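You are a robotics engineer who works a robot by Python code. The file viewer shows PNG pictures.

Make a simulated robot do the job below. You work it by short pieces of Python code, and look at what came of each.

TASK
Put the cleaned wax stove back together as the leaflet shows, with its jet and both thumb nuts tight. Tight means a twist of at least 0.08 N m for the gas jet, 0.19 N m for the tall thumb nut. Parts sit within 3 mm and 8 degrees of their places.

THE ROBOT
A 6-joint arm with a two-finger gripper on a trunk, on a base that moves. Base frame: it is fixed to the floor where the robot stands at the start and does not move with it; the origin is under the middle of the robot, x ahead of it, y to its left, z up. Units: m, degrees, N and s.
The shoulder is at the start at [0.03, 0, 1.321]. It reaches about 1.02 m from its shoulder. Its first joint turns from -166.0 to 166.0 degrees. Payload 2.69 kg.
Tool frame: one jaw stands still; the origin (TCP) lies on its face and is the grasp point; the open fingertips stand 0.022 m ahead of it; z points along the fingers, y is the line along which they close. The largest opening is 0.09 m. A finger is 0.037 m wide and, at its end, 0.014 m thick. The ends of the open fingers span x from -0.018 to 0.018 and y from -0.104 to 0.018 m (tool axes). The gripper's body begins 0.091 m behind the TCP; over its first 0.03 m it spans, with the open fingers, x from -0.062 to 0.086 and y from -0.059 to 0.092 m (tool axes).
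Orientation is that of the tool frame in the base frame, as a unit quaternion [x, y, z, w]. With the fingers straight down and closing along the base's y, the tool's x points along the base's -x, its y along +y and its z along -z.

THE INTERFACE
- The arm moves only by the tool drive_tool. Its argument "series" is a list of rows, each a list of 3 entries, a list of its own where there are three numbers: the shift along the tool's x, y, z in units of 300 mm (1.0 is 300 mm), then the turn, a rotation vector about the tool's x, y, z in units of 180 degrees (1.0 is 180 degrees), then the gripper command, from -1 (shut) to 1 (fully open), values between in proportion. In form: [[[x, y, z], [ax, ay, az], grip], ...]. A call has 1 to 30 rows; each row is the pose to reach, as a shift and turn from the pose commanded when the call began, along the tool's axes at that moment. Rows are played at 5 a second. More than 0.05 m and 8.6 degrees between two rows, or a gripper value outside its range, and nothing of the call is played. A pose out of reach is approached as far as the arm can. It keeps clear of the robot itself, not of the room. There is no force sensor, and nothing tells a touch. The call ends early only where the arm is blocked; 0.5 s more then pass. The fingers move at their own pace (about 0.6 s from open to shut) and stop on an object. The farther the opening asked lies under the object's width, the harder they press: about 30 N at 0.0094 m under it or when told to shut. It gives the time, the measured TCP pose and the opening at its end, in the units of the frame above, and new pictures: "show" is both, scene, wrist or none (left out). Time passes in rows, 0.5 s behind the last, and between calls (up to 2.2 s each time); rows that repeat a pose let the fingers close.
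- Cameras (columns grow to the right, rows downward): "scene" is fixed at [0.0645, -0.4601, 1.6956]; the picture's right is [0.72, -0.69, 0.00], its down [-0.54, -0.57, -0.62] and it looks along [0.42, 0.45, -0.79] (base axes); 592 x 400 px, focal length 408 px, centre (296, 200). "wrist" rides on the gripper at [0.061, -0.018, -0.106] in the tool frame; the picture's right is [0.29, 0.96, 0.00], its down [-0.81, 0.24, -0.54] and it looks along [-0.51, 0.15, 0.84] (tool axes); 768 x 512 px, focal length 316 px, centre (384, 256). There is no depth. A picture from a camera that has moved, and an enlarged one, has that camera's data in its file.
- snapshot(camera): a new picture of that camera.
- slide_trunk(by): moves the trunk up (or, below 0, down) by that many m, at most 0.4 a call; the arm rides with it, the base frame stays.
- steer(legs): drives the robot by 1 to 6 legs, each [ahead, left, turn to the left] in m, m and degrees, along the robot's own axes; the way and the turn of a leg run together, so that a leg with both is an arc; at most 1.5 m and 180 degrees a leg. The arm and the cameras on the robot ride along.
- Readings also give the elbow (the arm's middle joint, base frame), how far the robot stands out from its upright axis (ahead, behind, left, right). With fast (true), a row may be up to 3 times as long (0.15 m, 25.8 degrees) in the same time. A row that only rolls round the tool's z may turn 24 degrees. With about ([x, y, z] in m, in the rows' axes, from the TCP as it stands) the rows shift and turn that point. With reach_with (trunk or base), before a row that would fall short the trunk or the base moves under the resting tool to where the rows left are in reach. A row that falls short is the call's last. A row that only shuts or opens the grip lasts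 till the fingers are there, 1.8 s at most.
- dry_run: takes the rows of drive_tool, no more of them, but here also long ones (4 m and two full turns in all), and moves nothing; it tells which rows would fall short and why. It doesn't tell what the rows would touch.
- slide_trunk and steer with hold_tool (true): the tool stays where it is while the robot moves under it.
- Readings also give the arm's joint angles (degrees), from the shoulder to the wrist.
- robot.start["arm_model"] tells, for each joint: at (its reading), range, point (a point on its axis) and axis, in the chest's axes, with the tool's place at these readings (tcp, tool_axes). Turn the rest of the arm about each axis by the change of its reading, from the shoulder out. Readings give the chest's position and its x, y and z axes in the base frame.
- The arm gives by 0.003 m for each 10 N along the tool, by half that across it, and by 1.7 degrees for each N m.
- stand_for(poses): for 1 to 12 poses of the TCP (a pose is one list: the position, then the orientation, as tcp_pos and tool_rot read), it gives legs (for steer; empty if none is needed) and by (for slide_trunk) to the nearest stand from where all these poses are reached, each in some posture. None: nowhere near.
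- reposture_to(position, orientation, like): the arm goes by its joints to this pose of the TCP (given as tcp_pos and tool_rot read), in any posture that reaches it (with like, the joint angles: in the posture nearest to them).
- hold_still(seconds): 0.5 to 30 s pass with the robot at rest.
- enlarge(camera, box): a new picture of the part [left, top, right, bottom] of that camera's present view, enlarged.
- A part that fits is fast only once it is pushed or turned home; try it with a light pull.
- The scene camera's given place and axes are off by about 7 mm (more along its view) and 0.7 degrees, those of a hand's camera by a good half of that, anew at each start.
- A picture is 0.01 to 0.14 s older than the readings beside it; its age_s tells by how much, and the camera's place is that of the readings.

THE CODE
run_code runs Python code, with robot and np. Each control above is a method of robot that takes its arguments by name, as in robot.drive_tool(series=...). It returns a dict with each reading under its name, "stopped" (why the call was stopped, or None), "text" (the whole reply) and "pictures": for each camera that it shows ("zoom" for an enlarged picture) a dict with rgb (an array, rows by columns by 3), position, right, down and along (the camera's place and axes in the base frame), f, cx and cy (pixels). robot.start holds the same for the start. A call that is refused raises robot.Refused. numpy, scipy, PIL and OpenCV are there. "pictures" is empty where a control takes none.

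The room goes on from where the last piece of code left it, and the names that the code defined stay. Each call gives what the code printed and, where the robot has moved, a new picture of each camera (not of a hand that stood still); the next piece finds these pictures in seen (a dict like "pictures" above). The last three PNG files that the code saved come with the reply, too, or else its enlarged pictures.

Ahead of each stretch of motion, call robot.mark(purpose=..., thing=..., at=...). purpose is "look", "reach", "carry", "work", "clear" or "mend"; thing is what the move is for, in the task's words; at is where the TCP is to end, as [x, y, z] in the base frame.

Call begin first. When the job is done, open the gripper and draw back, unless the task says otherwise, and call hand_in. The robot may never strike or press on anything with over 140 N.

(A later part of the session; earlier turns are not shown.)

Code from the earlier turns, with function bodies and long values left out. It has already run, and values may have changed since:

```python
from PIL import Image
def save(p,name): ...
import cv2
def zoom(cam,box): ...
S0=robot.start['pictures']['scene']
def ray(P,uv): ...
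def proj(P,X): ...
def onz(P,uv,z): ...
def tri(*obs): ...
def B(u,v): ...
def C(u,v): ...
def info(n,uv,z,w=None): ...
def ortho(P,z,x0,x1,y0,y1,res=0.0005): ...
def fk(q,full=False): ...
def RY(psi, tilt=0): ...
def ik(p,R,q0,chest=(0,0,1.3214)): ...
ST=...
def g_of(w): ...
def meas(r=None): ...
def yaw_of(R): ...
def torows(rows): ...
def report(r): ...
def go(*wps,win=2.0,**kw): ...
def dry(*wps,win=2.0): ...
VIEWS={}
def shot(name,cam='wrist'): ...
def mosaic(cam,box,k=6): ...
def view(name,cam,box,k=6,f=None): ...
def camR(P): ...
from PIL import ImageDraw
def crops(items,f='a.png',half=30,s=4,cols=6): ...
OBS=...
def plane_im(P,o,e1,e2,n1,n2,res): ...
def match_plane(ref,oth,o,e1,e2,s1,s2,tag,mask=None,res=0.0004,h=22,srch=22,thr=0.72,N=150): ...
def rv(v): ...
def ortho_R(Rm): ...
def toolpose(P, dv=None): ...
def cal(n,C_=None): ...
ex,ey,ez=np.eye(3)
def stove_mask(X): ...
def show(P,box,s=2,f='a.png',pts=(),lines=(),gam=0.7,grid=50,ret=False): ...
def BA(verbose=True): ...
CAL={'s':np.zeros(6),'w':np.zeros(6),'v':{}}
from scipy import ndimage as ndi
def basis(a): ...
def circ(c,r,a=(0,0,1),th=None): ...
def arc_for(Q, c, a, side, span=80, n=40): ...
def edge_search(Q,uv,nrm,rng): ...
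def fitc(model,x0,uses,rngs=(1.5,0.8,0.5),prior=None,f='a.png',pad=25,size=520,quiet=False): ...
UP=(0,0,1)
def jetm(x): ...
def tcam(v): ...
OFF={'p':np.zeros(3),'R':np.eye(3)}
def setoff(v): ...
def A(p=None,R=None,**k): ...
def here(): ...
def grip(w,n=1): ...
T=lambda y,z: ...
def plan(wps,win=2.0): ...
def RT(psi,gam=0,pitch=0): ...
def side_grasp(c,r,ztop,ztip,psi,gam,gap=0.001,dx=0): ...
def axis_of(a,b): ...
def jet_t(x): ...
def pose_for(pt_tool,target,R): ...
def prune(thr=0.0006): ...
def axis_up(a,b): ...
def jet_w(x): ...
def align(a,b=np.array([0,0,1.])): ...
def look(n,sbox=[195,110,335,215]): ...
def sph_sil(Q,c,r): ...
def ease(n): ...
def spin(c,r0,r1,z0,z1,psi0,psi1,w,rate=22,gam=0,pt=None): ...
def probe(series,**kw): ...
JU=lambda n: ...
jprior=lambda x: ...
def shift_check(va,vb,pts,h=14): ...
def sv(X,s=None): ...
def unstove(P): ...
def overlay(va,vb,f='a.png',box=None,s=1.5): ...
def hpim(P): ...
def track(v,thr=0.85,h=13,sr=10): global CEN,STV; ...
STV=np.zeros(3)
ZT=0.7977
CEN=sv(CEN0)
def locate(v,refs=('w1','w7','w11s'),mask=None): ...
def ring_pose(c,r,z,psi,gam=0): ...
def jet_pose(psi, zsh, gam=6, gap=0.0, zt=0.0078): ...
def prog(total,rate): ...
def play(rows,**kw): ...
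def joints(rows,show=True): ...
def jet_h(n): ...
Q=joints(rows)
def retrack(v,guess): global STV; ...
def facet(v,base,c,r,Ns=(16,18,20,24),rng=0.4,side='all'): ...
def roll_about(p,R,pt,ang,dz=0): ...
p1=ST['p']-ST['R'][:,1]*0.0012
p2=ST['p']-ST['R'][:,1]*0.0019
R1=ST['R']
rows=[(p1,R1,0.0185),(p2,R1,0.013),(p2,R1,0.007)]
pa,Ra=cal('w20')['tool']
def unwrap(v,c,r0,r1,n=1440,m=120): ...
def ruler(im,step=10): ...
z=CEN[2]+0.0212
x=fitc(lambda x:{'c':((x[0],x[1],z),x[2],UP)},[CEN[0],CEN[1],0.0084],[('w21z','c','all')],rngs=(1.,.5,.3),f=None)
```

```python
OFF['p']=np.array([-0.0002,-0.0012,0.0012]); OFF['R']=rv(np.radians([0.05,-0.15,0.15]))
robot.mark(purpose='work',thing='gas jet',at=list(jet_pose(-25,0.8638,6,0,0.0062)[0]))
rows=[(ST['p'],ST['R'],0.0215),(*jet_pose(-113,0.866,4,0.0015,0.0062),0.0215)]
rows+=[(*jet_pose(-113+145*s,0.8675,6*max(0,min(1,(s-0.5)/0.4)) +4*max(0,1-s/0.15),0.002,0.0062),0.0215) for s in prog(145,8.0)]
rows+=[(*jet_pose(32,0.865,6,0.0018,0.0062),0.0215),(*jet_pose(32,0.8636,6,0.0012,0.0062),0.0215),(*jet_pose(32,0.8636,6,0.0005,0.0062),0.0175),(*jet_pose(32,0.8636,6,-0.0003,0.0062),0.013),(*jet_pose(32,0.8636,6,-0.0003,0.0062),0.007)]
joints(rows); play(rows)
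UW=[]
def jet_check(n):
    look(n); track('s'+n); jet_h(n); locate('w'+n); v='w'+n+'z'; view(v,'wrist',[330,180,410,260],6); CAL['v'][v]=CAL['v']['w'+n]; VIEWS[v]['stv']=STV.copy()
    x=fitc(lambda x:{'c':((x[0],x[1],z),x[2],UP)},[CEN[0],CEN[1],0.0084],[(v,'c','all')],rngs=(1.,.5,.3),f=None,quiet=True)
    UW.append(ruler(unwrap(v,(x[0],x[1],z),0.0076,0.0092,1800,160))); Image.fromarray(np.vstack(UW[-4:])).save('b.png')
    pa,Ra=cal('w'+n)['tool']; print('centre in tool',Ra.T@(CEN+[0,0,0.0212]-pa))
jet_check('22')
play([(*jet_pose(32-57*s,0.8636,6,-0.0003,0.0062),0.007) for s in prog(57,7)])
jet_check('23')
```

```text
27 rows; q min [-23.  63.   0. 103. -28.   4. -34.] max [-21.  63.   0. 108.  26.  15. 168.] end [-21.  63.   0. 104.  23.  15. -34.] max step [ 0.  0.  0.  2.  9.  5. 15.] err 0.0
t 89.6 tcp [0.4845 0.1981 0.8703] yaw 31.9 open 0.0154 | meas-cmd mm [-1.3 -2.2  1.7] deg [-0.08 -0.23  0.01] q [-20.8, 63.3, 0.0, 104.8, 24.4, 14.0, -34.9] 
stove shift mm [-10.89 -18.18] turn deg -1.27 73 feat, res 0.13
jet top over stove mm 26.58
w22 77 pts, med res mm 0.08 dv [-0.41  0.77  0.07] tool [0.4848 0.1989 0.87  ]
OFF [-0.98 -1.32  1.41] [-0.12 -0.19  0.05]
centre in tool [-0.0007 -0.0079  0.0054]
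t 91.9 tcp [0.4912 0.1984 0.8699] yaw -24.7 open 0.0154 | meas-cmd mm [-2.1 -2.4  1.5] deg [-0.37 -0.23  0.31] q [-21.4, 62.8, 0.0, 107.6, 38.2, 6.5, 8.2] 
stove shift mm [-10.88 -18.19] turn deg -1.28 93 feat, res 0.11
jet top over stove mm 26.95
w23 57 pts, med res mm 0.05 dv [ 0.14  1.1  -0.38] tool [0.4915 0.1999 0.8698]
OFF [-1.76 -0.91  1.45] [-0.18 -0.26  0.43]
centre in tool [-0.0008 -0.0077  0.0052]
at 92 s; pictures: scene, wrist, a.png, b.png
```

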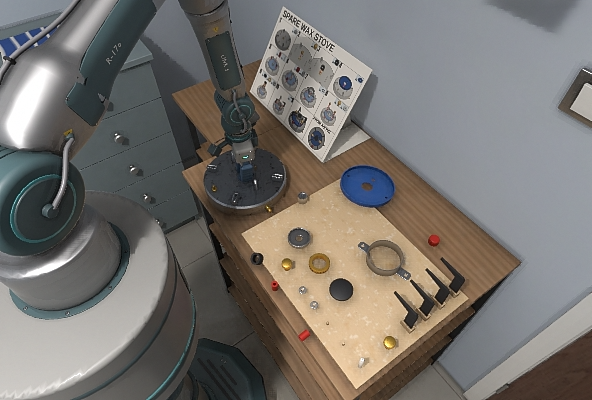

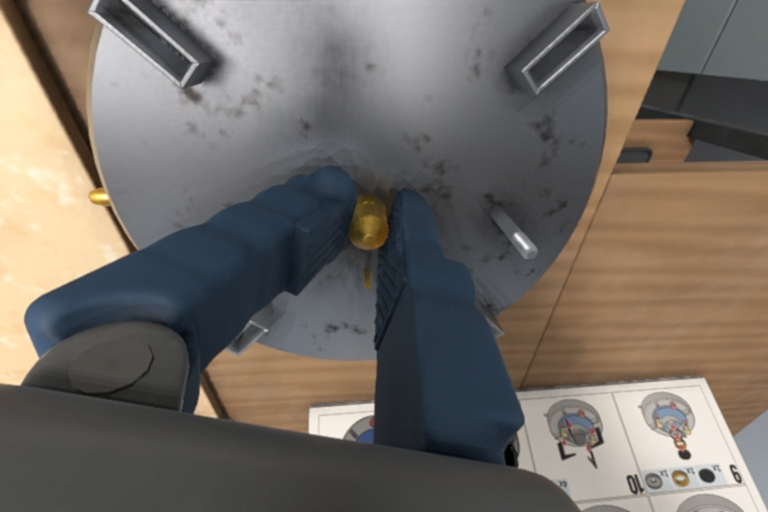

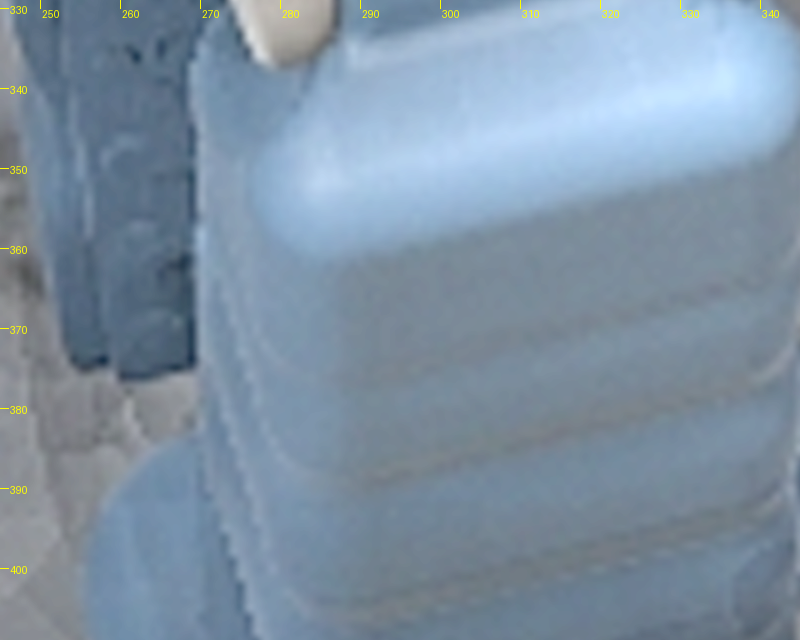

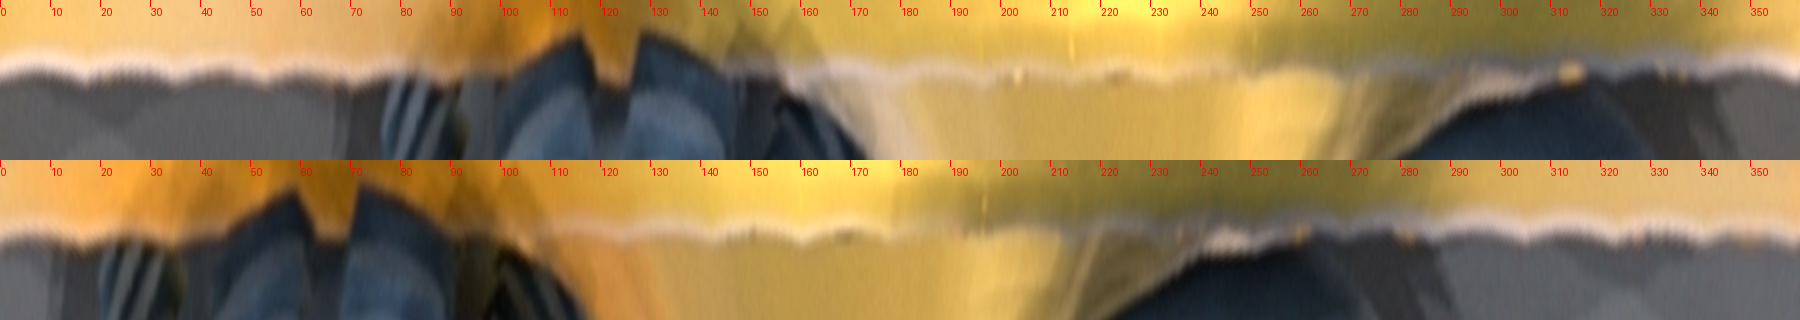

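```python
rows=[(*jet_pose(-25-45*s,0.8636,6,-0.0003,0.0062),0.007) for s in prog(45,6)]
robot.mark(purpose='work',thing='gas jet',at=list(rows[-1][0]))
joints(rows); play(rows); jet_check('24')
```

```text
9 rows; q min [-23.  63.   0. 107.  -3.   4.  14.] max [-21.  63.   0. 108.  36.   7.  96.] end [-23.  63.   0. 108.  -3.   4.  96.] max step [ 0.  0.  0.  0.  9.  1. 15.] err 0.0
t 94.1 tcp [0.4965 0.1936 0.8697] yaw -70.0 open 0.0153 | meas-cmd mm [-1.2 -2.8  1.4] deg [0.01 0.17 0.43] q [-22.6, 62.7, 0.0, 108.0, -0.4, 3.5, 93.2] 
stove shift mm [-10.89 -18.19] turn deg -1.26 83 feat, res 0.15
jet top over stove mm 26.33
w24 32 pts, med res mm 0.06 dv [-0.32  0.54 -0.39] tool [0.4961 0.1949 0.8697]
OFF [-1.64 -1.52  1.34] [-0.04  0.19  0.44]
centre in tool [ 0.0006 -0.0075  0.0052]
at 94 s; pictures: scene, wrist, a.png, b.png
```

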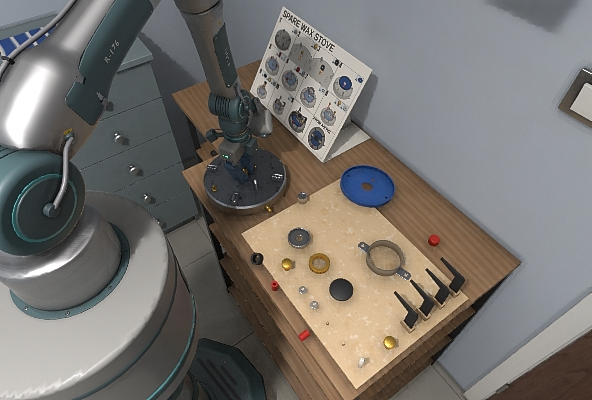

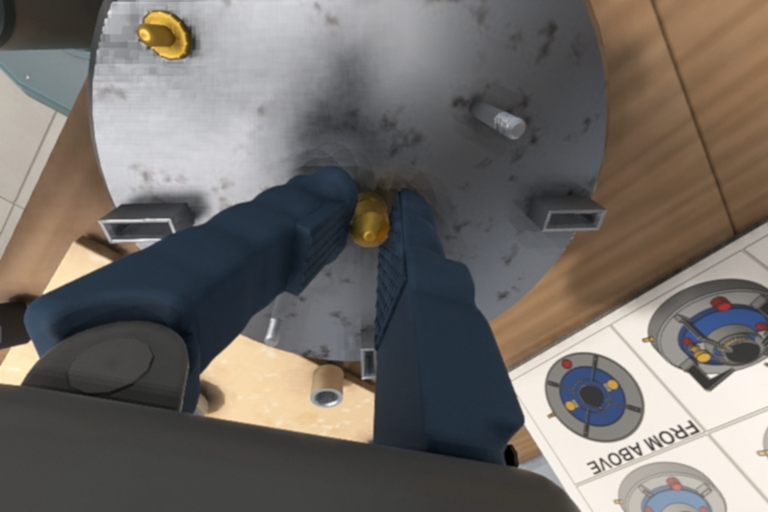

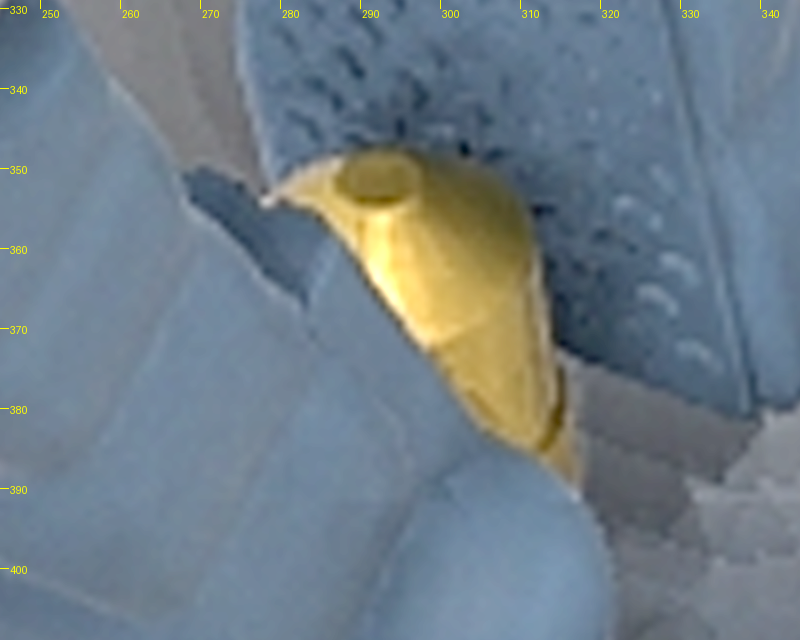

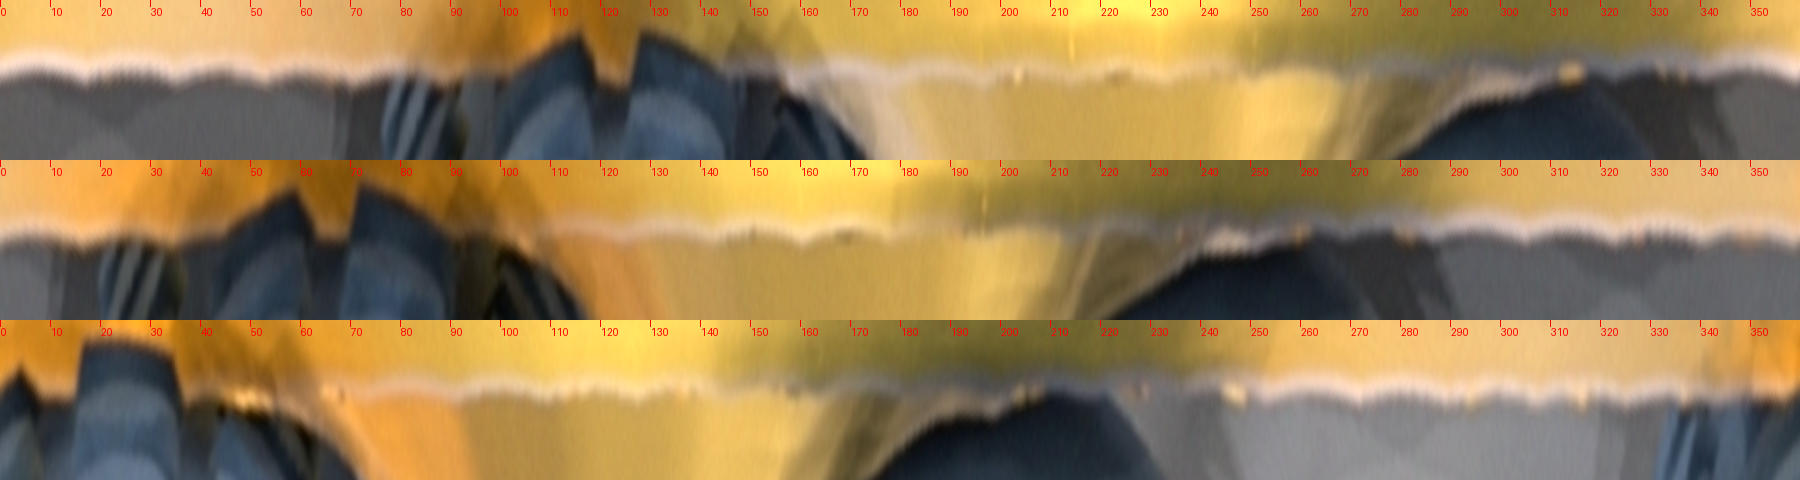

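```python
def jet_return(psi0,zs,psi1=32):
    rows=[(*jet_pose(psi0,zs,6,0,0.0062),0.0215),(*jet_pose(psi0+4,zs+0.002,4,0.0015,0.0062),0.0215)]
    rows+=[(*jet_pose(psi0+4+(psi1-psi0-4)*s,zs+0.004,6*max(0,min(1,(s-0.5)/0.4)) +4*max(0,1-s/0.15),0.002,0.0062),0.0215) for s in prog(psi1-psi0-4,8.0)]
    rows+=[(*jet_pose(psi1,zs+0.0015,6,0.0018,0.0062),0.0215),(*jet_pose(psi1,zs,6,0.0010,0.0062),0.0175),(*jet_pose(psi1,zs,6,-0.0003,0.0062),0.013),(*jet_pose(psi1,zs,6,-0.0003,0.0062),0.007)]
    return rows
OFF['p']=np.array([-0.0010,-0.0012,0.0013]); OFF['R']=rv(np.radians([-0.05,-0.1,0.15]))
robot.mark(purpose='work',thing='gas jet',at=list(jet_pose(-112,0.863,6,0,0.0062)[0]))
rows=[(*jet_pose(-70-42*s,0.8635,6,-0.0003,0.0062),0.007) for s in prog(42,7)]
Q=joints(rows); assert Q[:,6].max()<171; play(rows)
play(jet_return(-112,0.8632)); jet_check('25')
rows=[(*jet_pose(32-144*s,0.8632-0.0004*s,6,-0.0003,0.0062),0.007) for s in prog(144,7.5)]
Q=joints(rows); assert Q[:,6].max()<171; play(rows); jet_check('26')
```

```text
8 rows; q min [-24.  63.   0. 107. -36.   3. 107.] max [-23.  63.   0. 108. -11.   7. 172.] end [-24.  63.   0. 107. -36.   7. 172.] max step [ 0.  0.  0.  0.  9.  1. 15.] err 0.1
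Traceback (most recent call last):
  File "code64", line 9, in <module>
    Q=joints(rows); assert Q[:,6].max()<171; play(rows)
                           ^^^^^^^^^^^^^^^^
AssertionError
at 94 s; pictures: none, as the robot has not moved
```

```python
rows=[(*jet_pose(-70-36*s,0.8635,6,-0.0003,0.0062),0.007) for s in prog(36,7)]
Q=joints(rows); assert Q[:,6].max()<171; play(rows)
play(jet_return(-106,0.8632)); jet_check('25')
rows=[(*jet_pose(32-138*s,0.8632-0.0004*s,6,-0.0003,0.0062),0.007) for s in prog(138,7.5)]
Q=joints(rows); assert Q[:,6].max()<171; play(rows); jet_check('26')
```

```text
7 rows; q min [-24.  63.   0. 107. -36.   3. 107.] max [-23.  63.   0. 108. -11.   7. 166.] end [-24.  63.   0. 107. -36.   7. 166.] max step [ 0.  0.  0.  0.  9.  1. 15.] err 0.0
t 95.9 tcp [0.4964 0.1903 0.8696] yaw -106.0 open 0.0156 | meas-cmd mm [-0.7 -2.1  1.2] deg [0.2  0.3  0.13] q [-23.9, 62.8, 0.0, 107.6, -34.9, 6.1, 164.5] 
t 101.9 tcp [0.4856 0.1988 0.8696] yaw 32.0 open 0.0156 | meas-cmd mm [-1.  -1.5  1.5] deg [ 0.32 -0.28  0.1 ] q [-20.6, 63.4, 0.0, 104.6, 25.9, 14.1, -36.6] 
stove shift mm [-10.88 -18.17] turn deg -1.27 75 feat, res 0.12
jet top over stove mm 26.31
w25 78 pts, med res mm 0.08 dv [-0.67 -0.12  0.35] tool [0.4858 0.1995 0.8699]
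OFF [-0.74 -0.83  1.85] [ 0.2  -0.21  0.15]
centre in tool [ 0.0004 -0.0078  0.0053]
20 rows; q min [-24.  63.   0. 104. -36.   4. -31.] max [-21.  64.   0. 108.  34.  14. 166.] end [-24.  63.   0. 107. -36.   7. 166.] max step [ 0.  0.  0.  0. 13.  1. 20.] err 0.0
t 106.4 tcp [0.4954 0.19   0.8681] yaw -106.0 open 0.0156 | meas-cmd mm [-1.4 -2.   1. ] deg [0.52 0.1  0.13] q [-24.0, 62.9, 0.0, 107.5, -35.7, 6.2, 165.3] 
stove shift mm [-10.88 -18.2 ] turn deg -1.28 85 feat, res 0.15
jet top over stove mm 26.53
w26 26 pts, med res mm 0.03 dv [0.07 1.31 0.36] tool [0.4963 0.1914 0.8691]
OFF [-0.58 -0.64  1.93] [0.39 0.06 0.28]
centre in tool [-0.0002 -0.0076  0.0045]
at 106 s; pictures: scene, wrist, a.png, b.png
```

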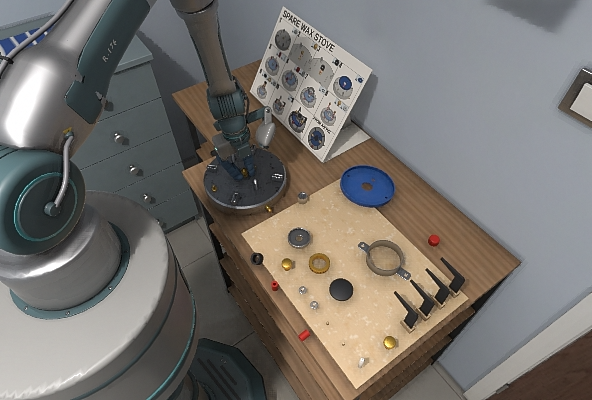

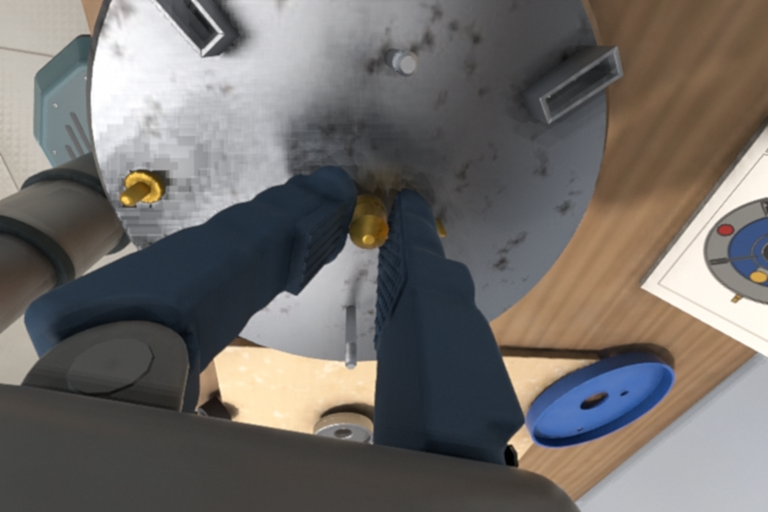

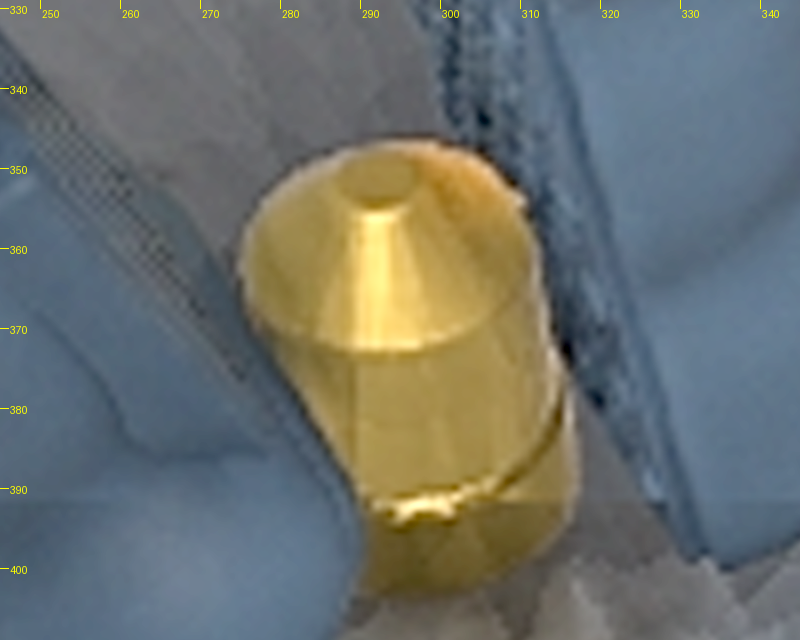

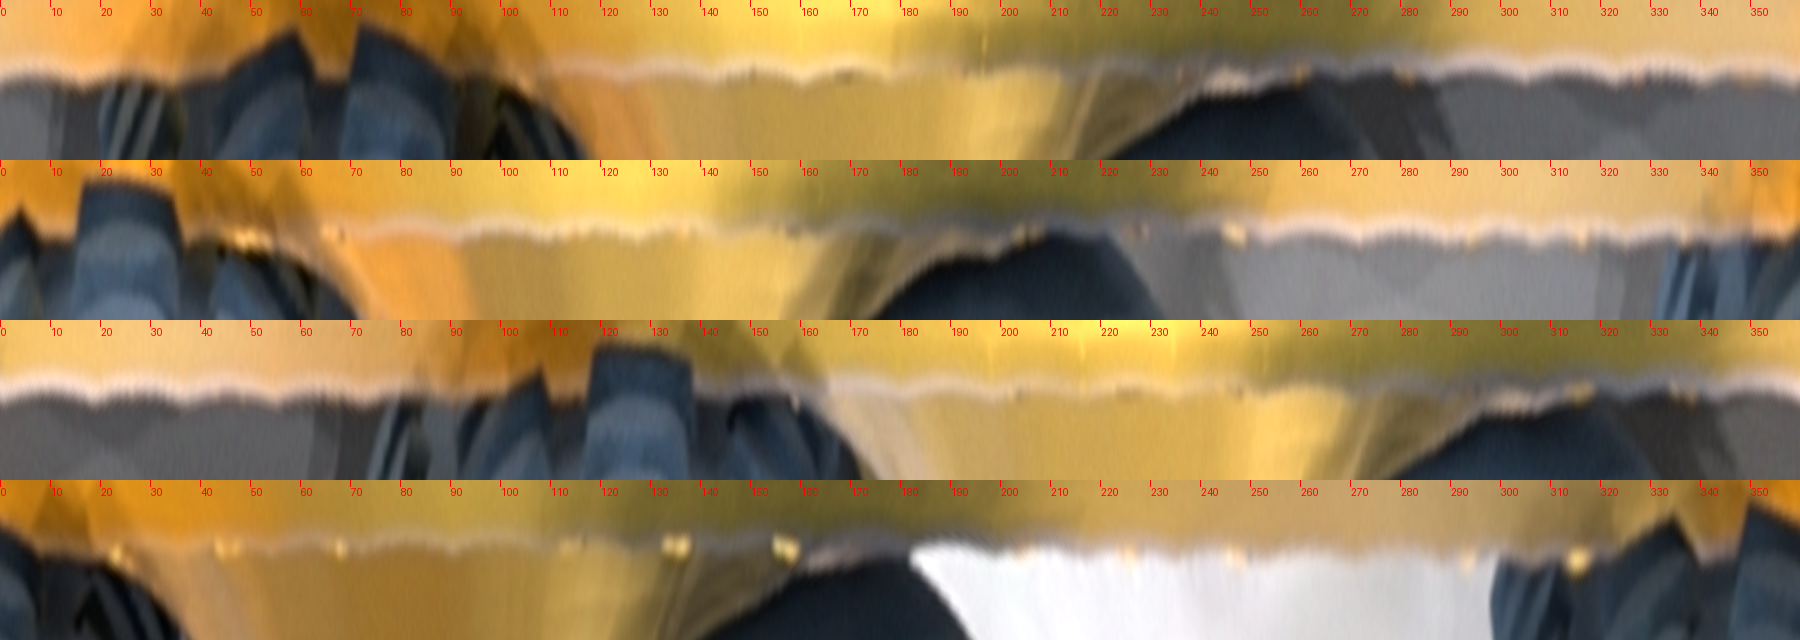

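```python
view('m1','scene',[180,120,490,400],6)
c=cal('m1'); print(onz(c,B(153,283),ZT+0.015),onz(c,B(174,283),ZT+0.015))
def lying(x):
    a=np.array([np.cos(x[2]),np.sin(x[2]),0]); R_,Ln,ri=x[3],x[4],x[5]; c0=np.array([x[0],x[1],ZT+R_])
    return {'f':(c0-a*Ln/2,R_,a),'fi':(c0-a*Ln/2,ri,a),'b':(c0+a*Ln/2,R_,a),'bi':(c0+a*Ln/2,ri,a),'side':(None,c0-a*Ln/2,c0+a*Ln/2,R_)}
f0=onz(c,B(153,283),ZT+0.015); f1=onz(c,B(173,284),ZT+0.015); m_=(f0+f1)/2; d=f1-f0
print(np.degrees(np.arctan2(d[1],d[0])),np.linalg.norm(d))
show('m1',[400,770,530,900],7,'b.png',grid=10,gam=0.5)
show('w11',[1500,1130,1950,1450],3,'c.png',gam=0.5)
show('m1',[680,1230,810,1360],7,'a.png',grid=10,gam=0.7)
```

```text
[ 0.3481 -0.0172  0.8127] [ 0.3543 -0.0232  0.8127]
-47.00028853330228 0.008241858058430225
at 106 s; pictures: b.png, c.png, a.png
```

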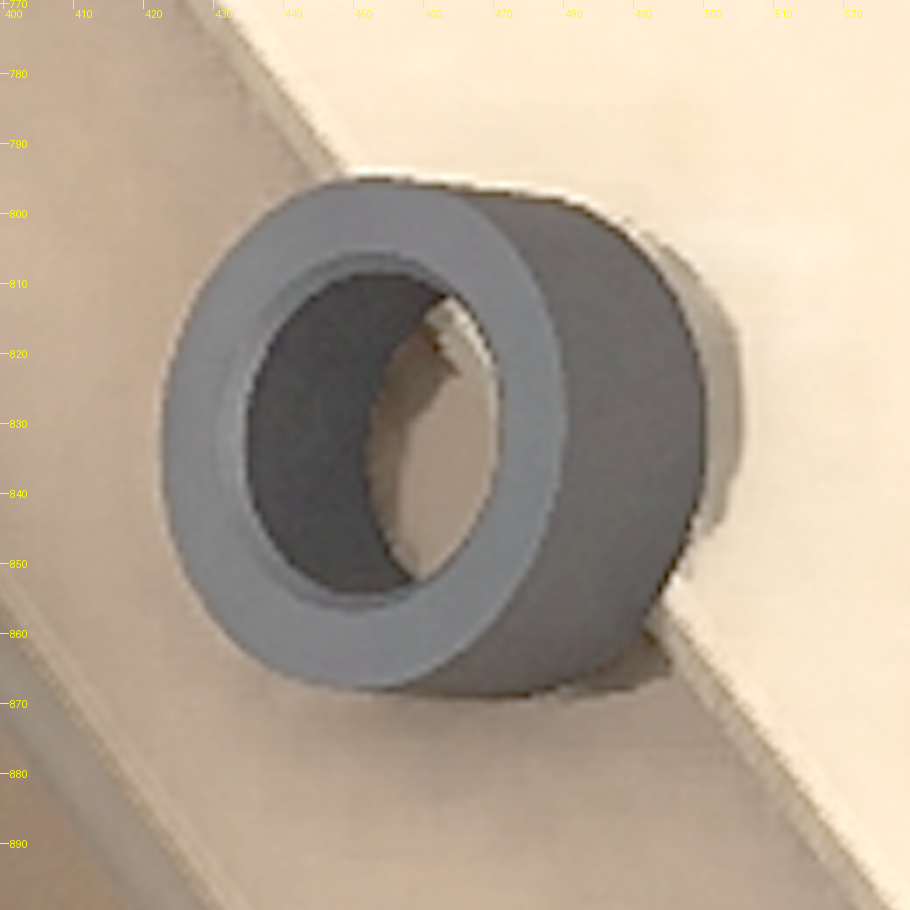

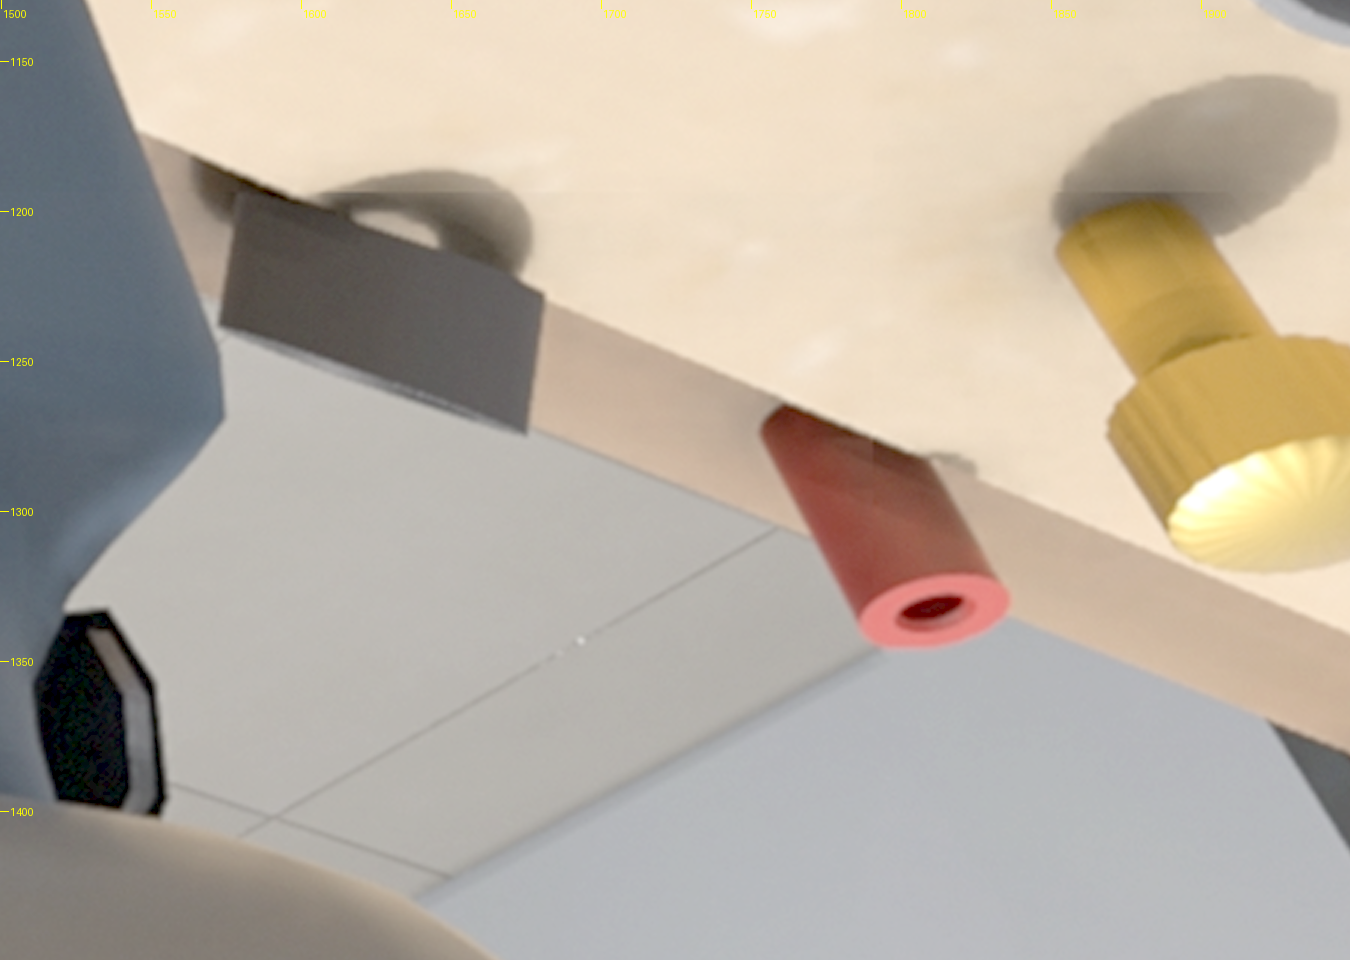

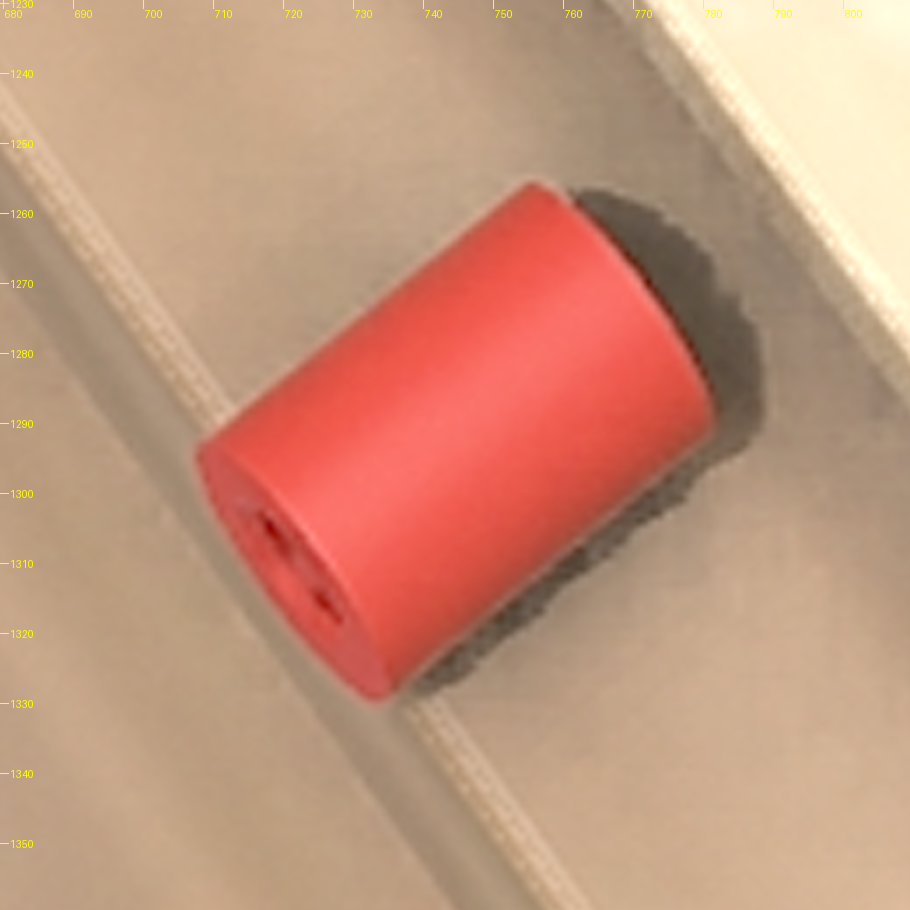

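```python
def cyl(x):
    a=axis_up(x[3],x[4]); c0=np.array(x[:3]); R_,H_,ri=x[5],x[6],x[7]
    return {'top':(c0,R_,a),'in':(c0,ri,a),'bot':(c0-a*H_,R_,a),'inb':(c0-a*H_,ri,a),'side':(None,c0-a*H_,c0,R_)}
X,e=tri((cal('m1'),(451.3,831.3)),(cal('w11'),(1624,1256))); X2,e2=tri((cal('m1'),(471.5,833)),(cal('w11'),(1630,1211))); print(X,e,X2,e2,np.linalg.norm(X-X2))
a=(X-X2)/np.linalg.norm(X-X2)
xc=fitc(cyl,np.r_[X,a[0]/a[2],a[1]/a[2],0.015,np.linalg.norm(X-X2),0.0105],[('m1','top','all'),('m1','in','all'),('m1','bot','near'),('m1','side',''),('w11','top','near'),('w11','bot','near'),('w11','side','')],rngs=(1.2,.8,.5),f='a.png',size=700)
a=axis_up(xc[3],xc[4]); print('tilt',np.degrees(np.arccos(a[2])),'az',np.degrees(np.arctan2(a[1],a[0])),'lowest',circ(*cyl(xc)['bot'])[:,2].min(),'highest of bottom',circ(*cyl(xc)['bot'])[:,2].max())
def board_mask(X): return (X[...,0]>0.39)&(X[...,0]<0.66)&(X[...,1]<0.02)&(X[...,1]>-0.38)
keep={k:dict(o) for k,o in OBS.items()}
for v in ['w11','w12','w14']:
    out=match_plane('m1',v,np.array([0.33,-0.4,ZT+0.008]),ex,ey,.38,.48,'tmp',board_mask,thr=0.7,res=0.0006,srch=30)
    if out:
        P3=np.array([tri((cal('m1'),ua),(cal(v),ub))[0] for _,ua,ub,_ in out]); print(v,np.median(P3[:,2]),P3[:,2].std())
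OBS.clear();OBS.update(keep)
```

```text
[ 0.3467 -0.019   0.8179] [0.34, 0.34] [ 0.3554 -0.0201  0.8075] [0.26, 0.26] 0.01364981037773248
fit [ 0.3465 -0.0188  0.8179 -0.8318  0.1311  0.0148  0.0138  0.0094] med res mm 0.044
tilt 40.09915649454065 az 171.0398274187256 lowest 0.7978475010800505 highest of bottom 0.8169649702384056
tmp w12 9 shift [-1.7808 -7.8597  0.    ]
w12 0.8094294693273324 0.00032697940686682
tmp w14 9 shift [-0.9639 -8.1846  0.    ]
w14 0.8088991893671656 0.0004777681000911551
at 106 s; pictures: a.png
```

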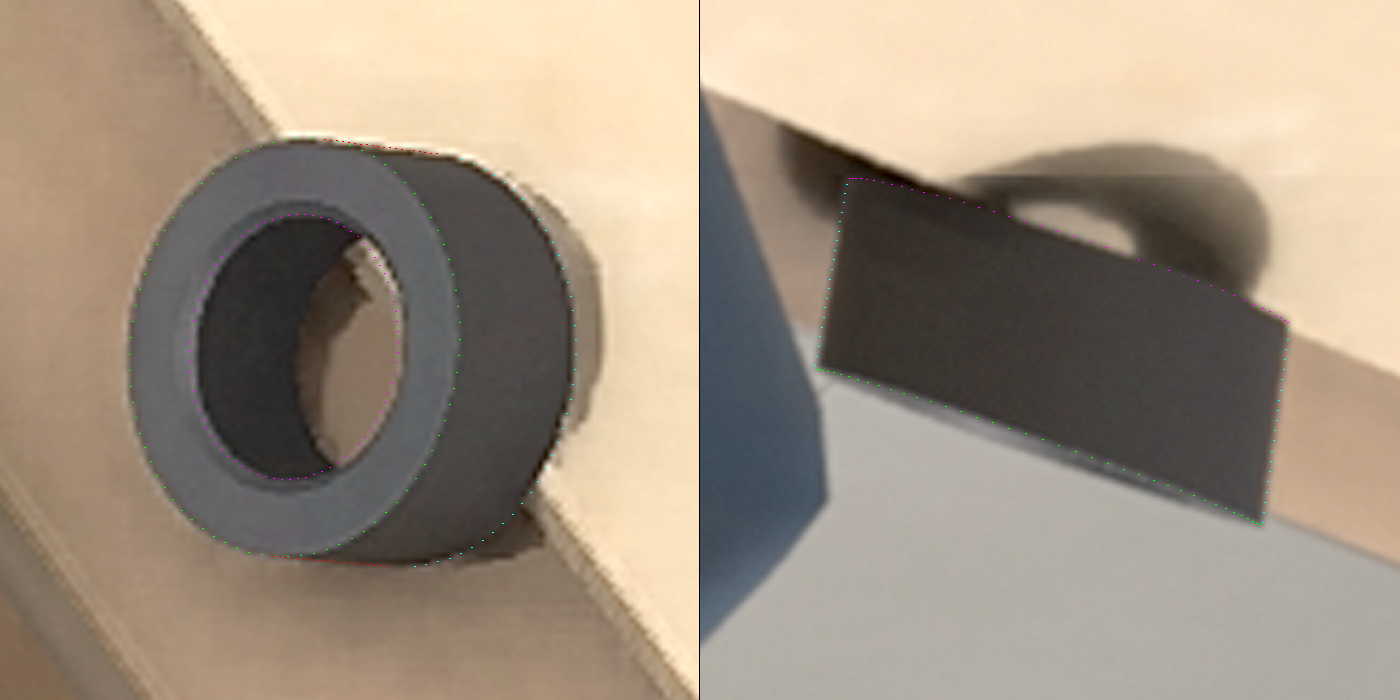

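```python
ZB=0.8094
def test_pose(p,R,via=None):
    a=A(p,R); wps=[dict(p=ST['p']+[0,0,0.08])]+([A(*via)] if via else [])+[dict(p=a['p']+[0,0,0.08],R=a['R']),a]
    rows=plan(wps); Q=joints(rows,show=False)
    if len(rows)>30: rows=[rows[i] for i in np.linspace(0,len(rows)-1,30).round().astype(int)]
    print('   q',Q[-1].round(0),robot.dry_run(series=torows(rows))['text'])
print('z axis',RT(-9,0,-20)[:,2],RT(-9,0,20)[:,2])
for phi in [15,20,25,30,35,40]:
    R=RT(-9,5,-phi); p=np.array([0.349,-0.0192,0.815])+R[:,1]*0.016-R[:,2]*0.0105
    print(phi,p); test_pose(p,R,via=([0.45,0.1,0.95],RT(-20)))
c=cal(dict(S0,cam='scene'))
show(S0,[0,100,300,400],3,'a.png',lines=[proj(c,circ((0,0,z_),r_)) for z_,r_ in [(1.15,0.15),(1.15,0.18),(1.0,0.18),(1.1,0.2)]])
```

```text
z axis [ 0.3378 -0.0535 -0.9397] [-0.3378  0.0535 -0.9397]
15 [ 0.3487 -0.0039  0.8265]
   q [  3.  73.   0. 137.  -4. -45.  10.] would fall short: row 15, 16, 17, 18, 19, 20 (row 15: the arm can't take that pose from this posture; short by 0.033 m and 5.0 degrees; another posture of the arm reaches the last pose; with reach_with the robot looks for a place from which the rows are in reach)
20 [ 0.3478 -0.0037  0.8262]
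   q [  2.  75.   0. 138.  -2. -54.   9.] would fall short: row 15, 16, 17, 18, 19, 20 (row 15: the arm can't take that pose from this posture; short by 0.038 m and 6.0 degrees; another posture of the arm reaches the last pose; with reach_with the robot looks for a place from which the rows are in reach)
25 [ 0.347  -0.0036  0.8259]
   q [  -3.   72.    0.  135. -164.   46.  172.] would fall short: row 14, 15, 16, 17, 18, 19, 20 (row 14: the arm can't take that pose from this posture; short by 0.004 m and 1.0 degrees; another posture of the arm reaches the last pose; with reach_with the robot looks for a place from which the rows are in reach)
30 [ 0.3462 -0.0034  0.8255]
   q [  1.  82.   0. 139.   1. -71.  10.] would fall short: row 15, 16, 17, 18, 19, 20, 21 (row 15: the arm can't take that pose from this posture; short by 0.026 m and 6.0 degrees; another posture of the arm reaches the last pose; with reach_with the robot looks for a place from which the rows are in reach)
35 [ 0.3454 -0.0033  0.825 ]
   q [  -4.   78.    0.  136. -164.   62.  172.] would fall short: row 14, 15, 16, 17, 18, 19, 20, 21 (row 14: the arm can't take that pose from this posture; short by 0.005 m and 2.0 degrees; no clear posture reaches the last pose from here; it does with the base 0.0 m ahead and 0.1 to the left; it does with the tool turned by [-12.0, 3.0, -9.0] degrees about the base axes; with reach_with the robot looks for a place from which the rows are in reach)
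40 [ 0.3447 -0.0031  0.8244]
   q [ -2.  89.   0. 139.   4. -88.  11.] would fall short: row 15, 16, 17, 18, 19, 20, 21, 22 (row 15: the arm can't take that pose from this posture; short by 0.023 m and 6.0 degrees; no clear posture reaches the last pose from here; it does with the base -0.071 m ahead and 0.071 to the left; it does with the tool turned by [-6.0, 12.0, -6.0] degrees about the base axes; with reach_with the robot looks for a place from which the rows are in reach)
at 106 s; pictures: scene, wrist, a.png
```

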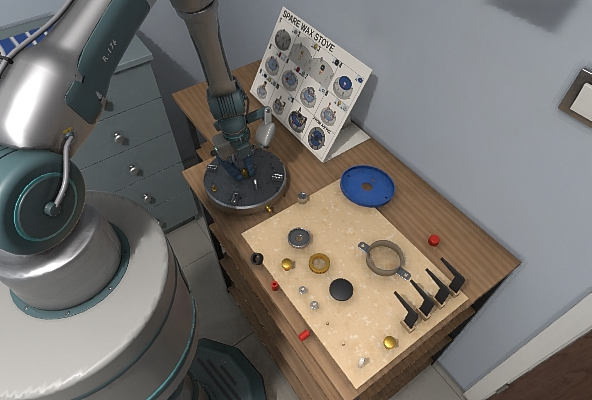

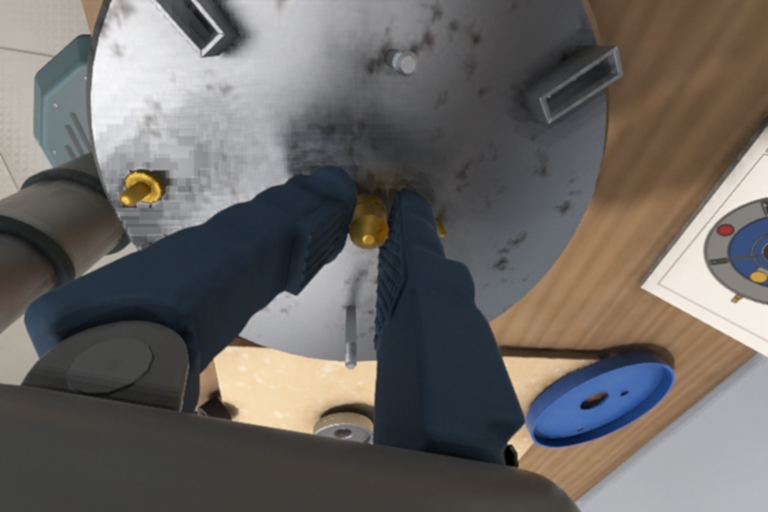

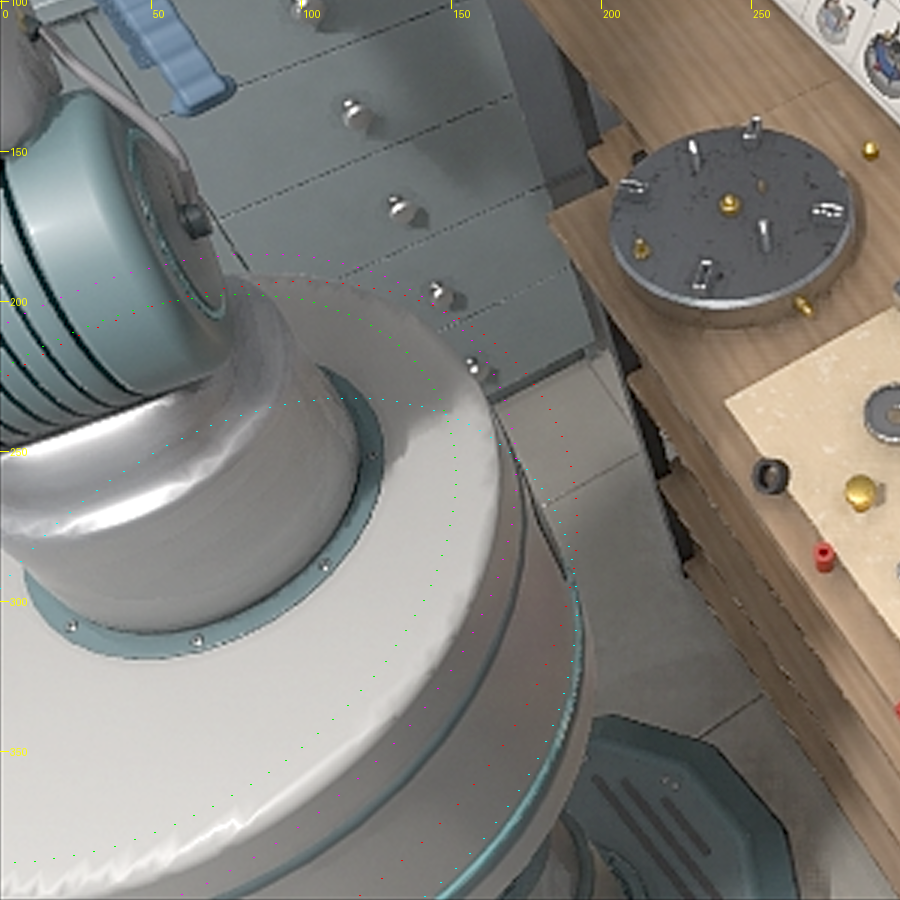

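```python
c=cal('m1'); OBJ={}
def upcyl(x): return {'top':((x[0],x[1],x[3]),x[4],UP),'bot':((x[0],x[1],x[2]),x[4],UP),'side':(None,(x[0],x[1],x[2]),(x[0],x[1],x[3]),x[4])}
def fit_up(name,uv,z0,h,r,uses,f=None,fixz=True,rngs=(1.5,.8,.5)):
    X=onz(c,uv,z0+h)
    x=fitc(upcyl,[X[0],X[1],z0,z0+h,r],uses,rngs=rngs,prior=(lambda x:[(x[2]-z0)/(2e-5 if fixz else 0.003)]),f=f,quiet=True,size=400); print(name,x,'h %.1f'%((x[3]-x[2])*1000)); OBJ[name]=x; return x
U1=[('m1','top','all'),('m1','bot','near'),('m1','side','')]
fit_up('sp1',B(267,434),ZT,0.024,0.008,U1+[('w11','top','all')],'1.png')
fit_up('tube',(736,455),ZB,0.026,0.013,U1+[('w11','top','all'),('w12','top','all'),('w14','top','all')],'2.png')
fit_up('knob',C(574,166),ZT,0.02,0.014,[('m1','top','far'),('m1','bot','near'),('m1','side','')],'3.png')
fit_up('bowl',B(414,153),ZB,0.011,0.029,U1+[('w11','top','all'),('w11','bot','near')],'4.png')
fit_up('crown',B(535,303),ZB,0.012,0.026,U1+[('w11','bot','near')],'5.png')
fit_up('shield',C(283,262),ZB,0.026,0.045,[('m1','top','all'),('m1','bot',(-50,50)),('w12','bot',(-40,40))],'6.png')
def sheet(fs,f='a.png',W=1600):
    ims=[Image.open(x) for x in fs]; x=y=0; pos=[]; H=ims[0].height
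    for im in ims:
        if x+im.width>W: x=0;y+=H
        pos.append((x,y)); x+=im.width
    out=Image.new('RGB',(W,y+H)); [out.paste(im,p_) for im,p_ in zip(ims,pos)]; out.save(f)
sheet(['1.png','3.png','2.png','4.png','5.png','6.png'])
BD=np.array([onz(c,uv,ZB) for uv in [B(69,132),B(759,1062),C(782,521)]]); print(BD)
print('table edge',onz(c,(700,1275),ZT),onz(c,(745,1338),ZT),onz(c,(404,856),ZT))
import os
for i in range(1,7): os.remove('%d.png'%i)
```

```text
sp1 [ 0.3343 -0.1036  0.7997  0.8214  0.0079] h 21.7
tube [0.5576 0.0328 0.8094 0.8359 0.0128] h 26.5
knob [ 0.7083 -0.2893  0.7977  0.821   0.0132] h 23.3
bowl [ 0.4663 -0.0488  0.8108  0.8206  0.0291] h 9.8
crown [ 0.4513 -0.1351  0.8097  0.8199  0.0259] h 10.2
shield [ 0.5742 -0.2372  0.8092  0.8346  0.0439] h 25.3
[[ 0.371   0.0664  0.8094]
 [ 0.3031 -0.3853  0.8094]
 [ 0.6366 -0.4355  0.8094]]
table edge [ 0.2982 -0.216   0.7977] [ 0.294  -0.2441  0.7977] [ 0.3311 -0.004   0.7977]
at 106 s; pictures: a.png
```

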